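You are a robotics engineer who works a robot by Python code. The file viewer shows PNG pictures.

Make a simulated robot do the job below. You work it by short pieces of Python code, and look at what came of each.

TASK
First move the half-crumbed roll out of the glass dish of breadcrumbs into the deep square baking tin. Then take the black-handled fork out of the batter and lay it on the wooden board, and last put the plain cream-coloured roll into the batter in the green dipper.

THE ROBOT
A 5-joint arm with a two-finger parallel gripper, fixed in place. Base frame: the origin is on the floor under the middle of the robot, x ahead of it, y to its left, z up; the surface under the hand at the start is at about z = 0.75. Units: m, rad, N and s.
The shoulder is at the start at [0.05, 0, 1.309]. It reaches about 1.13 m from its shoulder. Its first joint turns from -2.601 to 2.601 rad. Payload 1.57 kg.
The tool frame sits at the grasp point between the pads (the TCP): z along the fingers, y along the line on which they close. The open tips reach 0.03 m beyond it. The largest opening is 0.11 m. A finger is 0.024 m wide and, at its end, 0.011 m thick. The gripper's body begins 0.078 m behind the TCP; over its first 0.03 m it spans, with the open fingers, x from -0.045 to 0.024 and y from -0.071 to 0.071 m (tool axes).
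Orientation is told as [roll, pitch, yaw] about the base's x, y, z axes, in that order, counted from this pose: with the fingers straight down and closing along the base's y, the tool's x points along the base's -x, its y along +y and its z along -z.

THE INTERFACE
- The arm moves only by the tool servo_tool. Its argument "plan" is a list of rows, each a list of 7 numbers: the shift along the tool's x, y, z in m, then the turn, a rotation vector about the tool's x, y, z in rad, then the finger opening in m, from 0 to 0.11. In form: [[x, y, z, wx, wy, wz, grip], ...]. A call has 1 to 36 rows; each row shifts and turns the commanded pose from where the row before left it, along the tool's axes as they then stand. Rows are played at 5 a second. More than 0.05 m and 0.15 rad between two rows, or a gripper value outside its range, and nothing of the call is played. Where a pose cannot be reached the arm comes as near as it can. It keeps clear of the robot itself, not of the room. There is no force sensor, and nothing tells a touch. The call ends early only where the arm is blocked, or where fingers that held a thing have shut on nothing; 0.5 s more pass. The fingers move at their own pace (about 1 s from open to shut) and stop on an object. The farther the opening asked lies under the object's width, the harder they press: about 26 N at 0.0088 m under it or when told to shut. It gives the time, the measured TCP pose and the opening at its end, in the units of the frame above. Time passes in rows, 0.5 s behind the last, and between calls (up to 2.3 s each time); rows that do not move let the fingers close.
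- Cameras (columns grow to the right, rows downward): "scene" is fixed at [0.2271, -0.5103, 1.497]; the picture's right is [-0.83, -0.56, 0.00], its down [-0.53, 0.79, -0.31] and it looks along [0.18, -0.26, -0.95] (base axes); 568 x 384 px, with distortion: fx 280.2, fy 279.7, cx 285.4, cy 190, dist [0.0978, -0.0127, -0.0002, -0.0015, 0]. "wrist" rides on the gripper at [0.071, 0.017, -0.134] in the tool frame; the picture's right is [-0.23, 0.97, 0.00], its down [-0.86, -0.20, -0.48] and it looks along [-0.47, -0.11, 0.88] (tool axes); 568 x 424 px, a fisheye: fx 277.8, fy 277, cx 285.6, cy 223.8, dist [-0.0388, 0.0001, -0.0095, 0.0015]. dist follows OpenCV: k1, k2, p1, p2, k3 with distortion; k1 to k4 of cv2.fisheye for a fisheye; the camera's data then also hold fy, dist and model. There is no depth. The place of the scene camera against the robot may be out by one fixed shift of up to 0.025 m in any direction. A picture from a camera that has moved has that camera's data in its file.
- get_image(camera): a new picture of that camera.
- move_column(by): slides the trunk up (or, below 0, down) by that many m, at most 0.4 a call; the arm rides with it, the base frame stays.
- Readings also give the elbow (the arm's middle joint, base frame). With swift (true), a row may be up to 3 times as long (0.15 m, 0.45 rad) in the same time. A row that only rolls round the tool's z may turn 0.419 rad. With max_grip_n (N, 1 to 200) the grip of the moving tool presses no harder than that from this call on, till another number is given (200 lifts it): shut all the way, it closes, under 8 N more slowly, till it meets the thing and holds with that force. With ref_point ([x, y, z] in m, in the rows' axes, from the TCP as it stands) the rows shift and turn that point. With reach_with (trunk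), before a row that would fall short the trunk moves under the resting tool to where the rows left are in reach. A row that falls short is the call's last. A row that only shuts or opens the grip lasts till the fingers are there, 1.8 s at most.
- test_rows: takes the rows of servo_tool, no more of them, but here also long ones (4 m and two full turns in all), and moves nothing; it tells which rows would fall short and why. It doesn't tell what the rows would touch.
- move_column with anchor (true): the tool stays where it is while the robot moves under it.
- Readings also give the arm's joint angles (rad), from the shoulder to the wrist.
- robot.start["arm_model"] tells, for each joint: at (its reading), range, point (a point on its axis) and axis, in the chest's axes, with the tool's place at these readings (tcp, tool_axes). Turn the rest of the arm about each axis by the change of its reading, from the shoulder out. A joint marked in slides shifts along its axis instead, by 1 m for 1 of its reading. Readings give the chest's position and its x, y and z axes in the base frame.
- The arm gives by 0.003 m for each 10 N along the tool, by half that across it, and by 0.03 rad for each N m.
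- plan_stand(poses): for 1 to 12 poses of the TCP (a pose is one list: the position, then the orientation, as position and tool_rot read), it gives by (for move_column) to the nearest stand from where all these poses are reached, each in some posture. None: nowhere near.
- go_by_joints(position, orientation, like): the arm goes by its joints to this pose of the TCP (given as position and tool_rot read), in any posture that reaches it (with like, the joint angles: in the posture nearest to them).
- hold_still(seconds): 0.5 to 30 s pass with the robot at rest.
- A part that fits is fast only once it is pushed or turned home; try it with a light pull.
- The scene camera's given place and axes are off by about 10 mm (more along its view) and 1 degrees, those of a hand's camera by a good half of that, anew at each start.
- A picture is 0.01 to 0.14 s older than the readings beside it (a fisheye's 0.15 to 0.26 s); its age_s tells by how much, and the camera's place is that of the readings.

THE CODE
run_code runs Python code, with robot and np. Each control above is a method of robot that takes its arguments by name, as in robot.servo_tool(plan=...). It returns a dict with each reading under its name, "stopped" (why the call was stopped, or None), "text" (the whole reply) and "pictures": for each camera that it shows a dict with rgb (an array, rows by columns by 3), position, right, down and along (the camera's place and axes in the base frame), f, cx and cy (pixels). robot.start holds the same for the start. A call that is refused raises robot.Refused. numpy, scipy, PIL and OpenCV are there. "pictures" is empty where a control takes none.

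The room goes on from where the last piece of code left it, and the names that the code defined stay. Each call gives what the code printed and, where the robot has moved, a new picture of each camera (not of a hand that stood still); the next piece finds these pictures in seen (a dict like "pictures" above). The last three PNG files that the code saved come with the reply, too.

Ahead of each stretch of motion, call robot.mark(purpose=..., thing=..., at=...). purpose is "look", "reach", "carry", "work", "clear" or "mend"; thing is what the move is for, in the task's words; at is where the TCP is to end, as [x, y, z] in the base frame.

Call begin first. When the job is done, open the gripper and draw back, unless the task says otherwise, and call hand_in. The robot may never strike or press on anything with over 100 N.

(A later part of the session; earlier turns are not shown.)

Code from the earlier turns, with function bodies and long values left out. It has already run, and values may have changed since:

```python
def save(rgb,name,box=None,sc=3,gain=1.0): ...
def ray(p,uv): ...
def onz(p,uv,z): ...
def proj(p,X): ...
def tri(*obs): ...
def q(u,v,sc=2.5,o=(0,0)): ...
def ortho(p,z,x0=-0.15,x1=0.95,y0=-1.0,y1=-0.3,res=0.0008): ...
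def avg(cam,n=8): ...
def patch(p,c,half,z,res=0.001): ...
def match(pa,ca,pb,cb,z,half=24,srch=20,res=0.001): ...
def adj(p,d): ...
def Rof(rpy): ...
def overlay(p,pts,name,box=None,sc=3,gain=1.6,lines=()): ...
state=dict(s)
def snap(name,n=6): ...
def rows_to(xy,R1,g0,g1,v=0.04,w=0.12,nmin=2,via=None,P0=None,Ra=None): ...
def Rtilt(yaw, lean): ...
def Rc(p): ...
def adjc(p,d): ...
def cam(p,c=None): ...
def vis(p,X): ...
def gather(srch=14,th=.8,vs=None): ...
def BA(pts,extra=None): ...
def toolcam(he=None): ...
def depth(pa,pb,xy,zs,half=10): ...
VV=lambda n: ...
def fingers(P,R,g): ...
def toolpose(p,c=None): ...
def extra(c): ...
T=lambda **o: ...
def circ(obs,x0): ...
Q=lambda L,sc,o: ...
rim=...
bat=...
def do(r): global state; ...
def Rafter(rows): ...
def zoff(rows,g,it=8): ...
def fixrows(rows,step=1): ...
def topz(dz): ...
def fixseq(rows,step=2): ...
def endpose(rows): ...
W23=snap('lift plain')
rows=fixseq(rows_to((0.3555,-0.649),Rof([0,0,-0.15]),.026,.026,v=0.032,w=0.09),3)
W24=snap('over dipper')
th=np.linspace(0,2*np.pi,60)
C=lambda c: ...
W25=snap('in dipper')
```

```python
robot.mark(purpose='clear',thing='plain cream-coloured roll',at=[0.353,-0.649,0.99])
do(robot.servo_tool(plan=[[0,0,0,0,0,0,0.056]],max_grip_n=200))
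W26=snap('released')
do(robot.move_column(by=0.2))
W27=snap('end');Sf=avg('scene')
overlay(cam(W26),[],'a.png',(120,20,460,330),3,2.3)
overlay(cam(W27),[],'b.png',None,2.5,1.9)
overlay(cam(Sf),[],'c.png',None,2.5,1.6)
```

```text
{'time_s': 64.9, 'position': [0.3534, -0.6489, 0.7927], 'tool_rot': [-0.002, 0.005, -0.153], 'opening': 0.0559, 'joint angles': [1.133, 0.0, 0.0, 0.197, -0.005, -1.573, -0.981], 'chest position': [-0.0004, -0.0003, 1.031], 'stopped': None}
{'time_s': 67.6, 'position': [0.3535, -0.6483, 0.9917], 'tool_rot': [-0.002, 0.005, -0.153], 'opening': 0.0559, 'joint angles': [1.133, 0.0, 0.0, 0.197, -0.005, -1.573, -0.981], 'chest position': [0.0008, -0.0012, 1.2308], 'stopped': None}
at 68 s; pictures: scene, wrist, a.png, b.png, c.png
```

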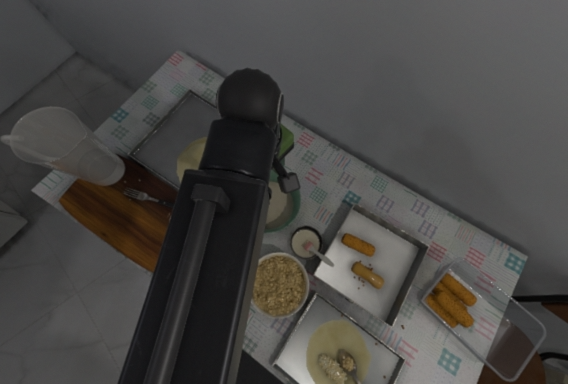

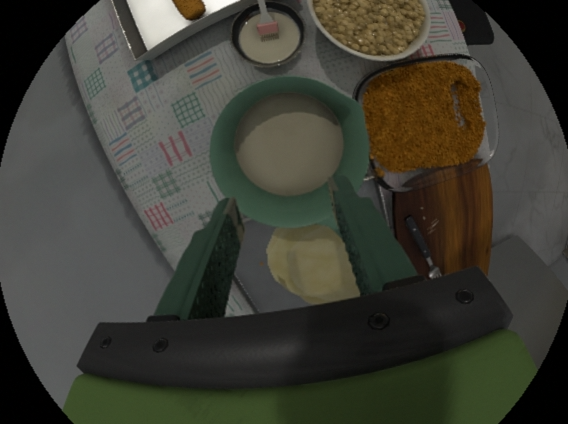

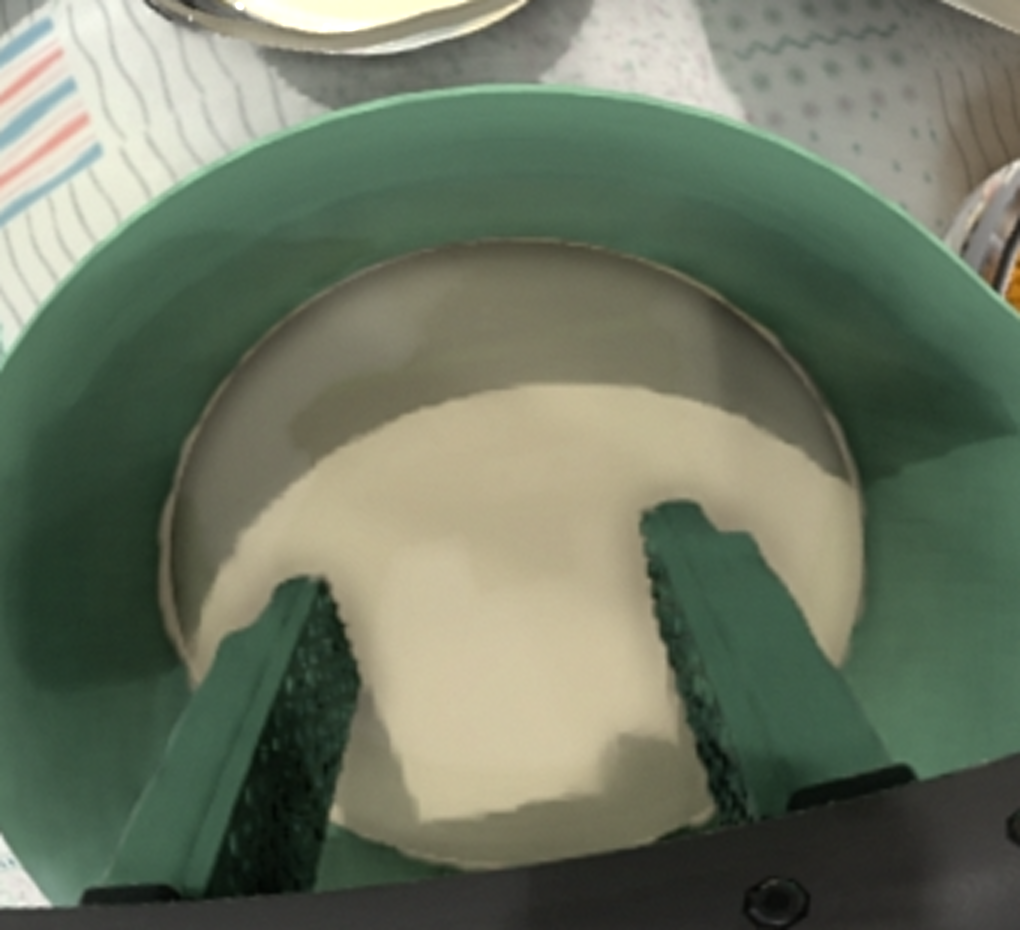

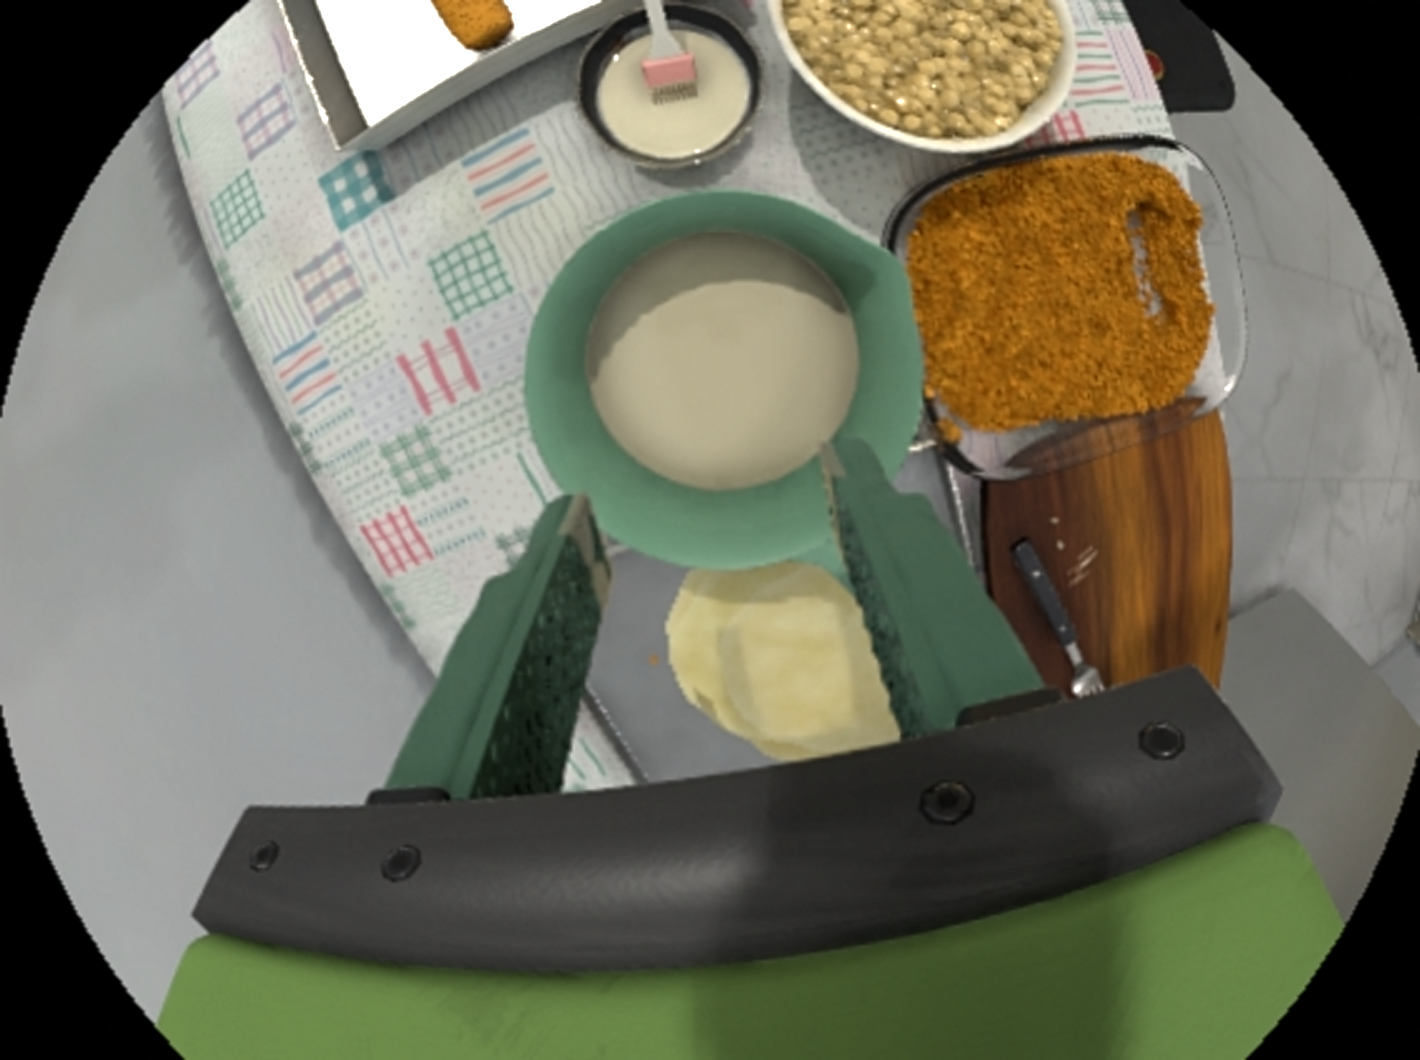

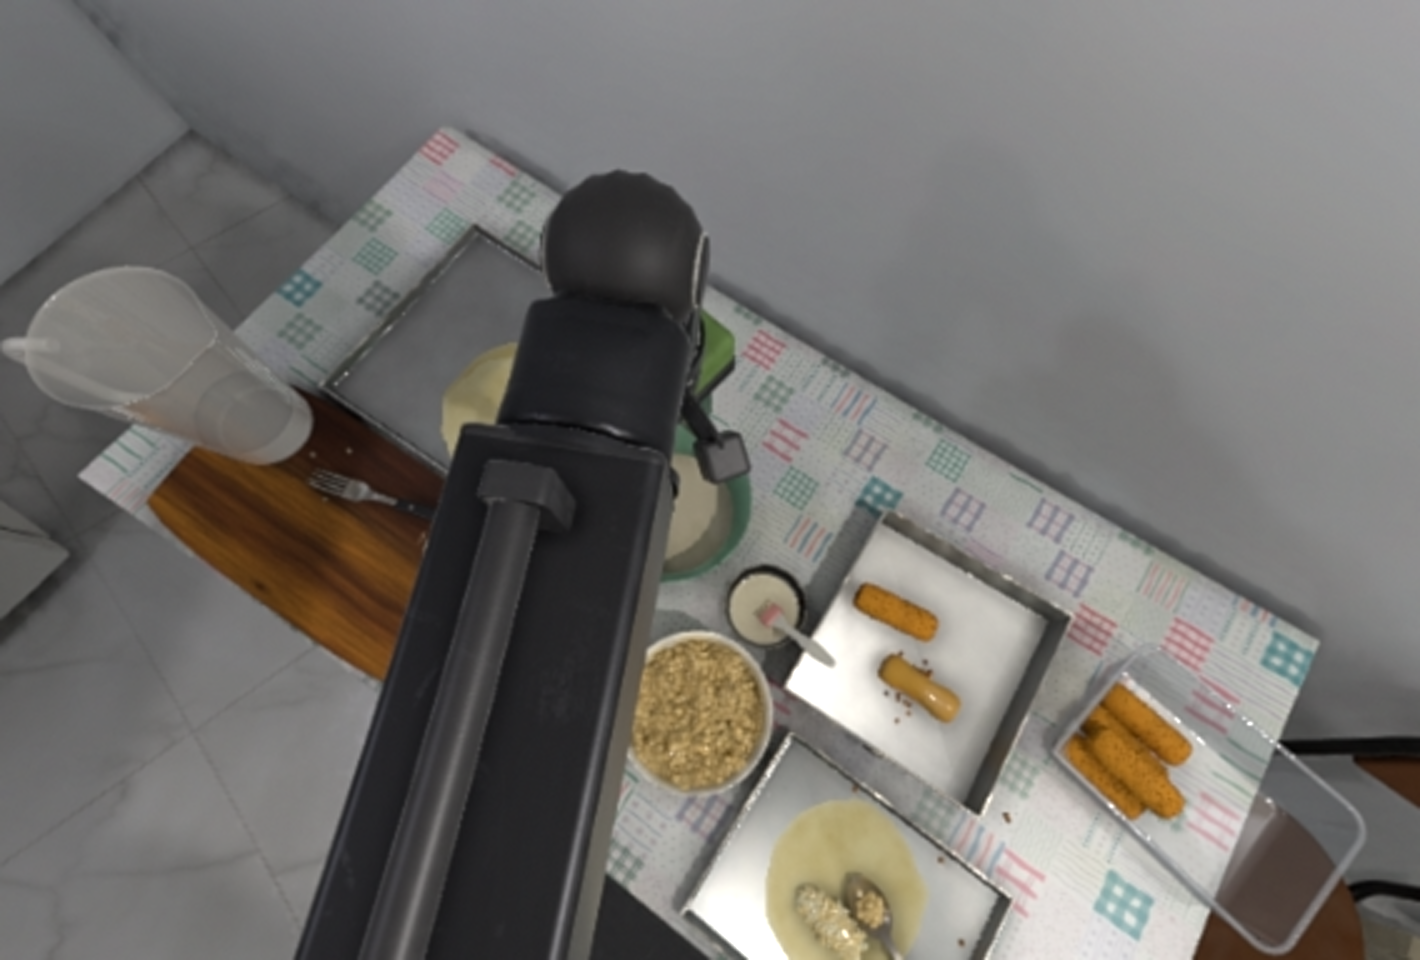

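Request:
hand_in()

```text
Handed in.
```

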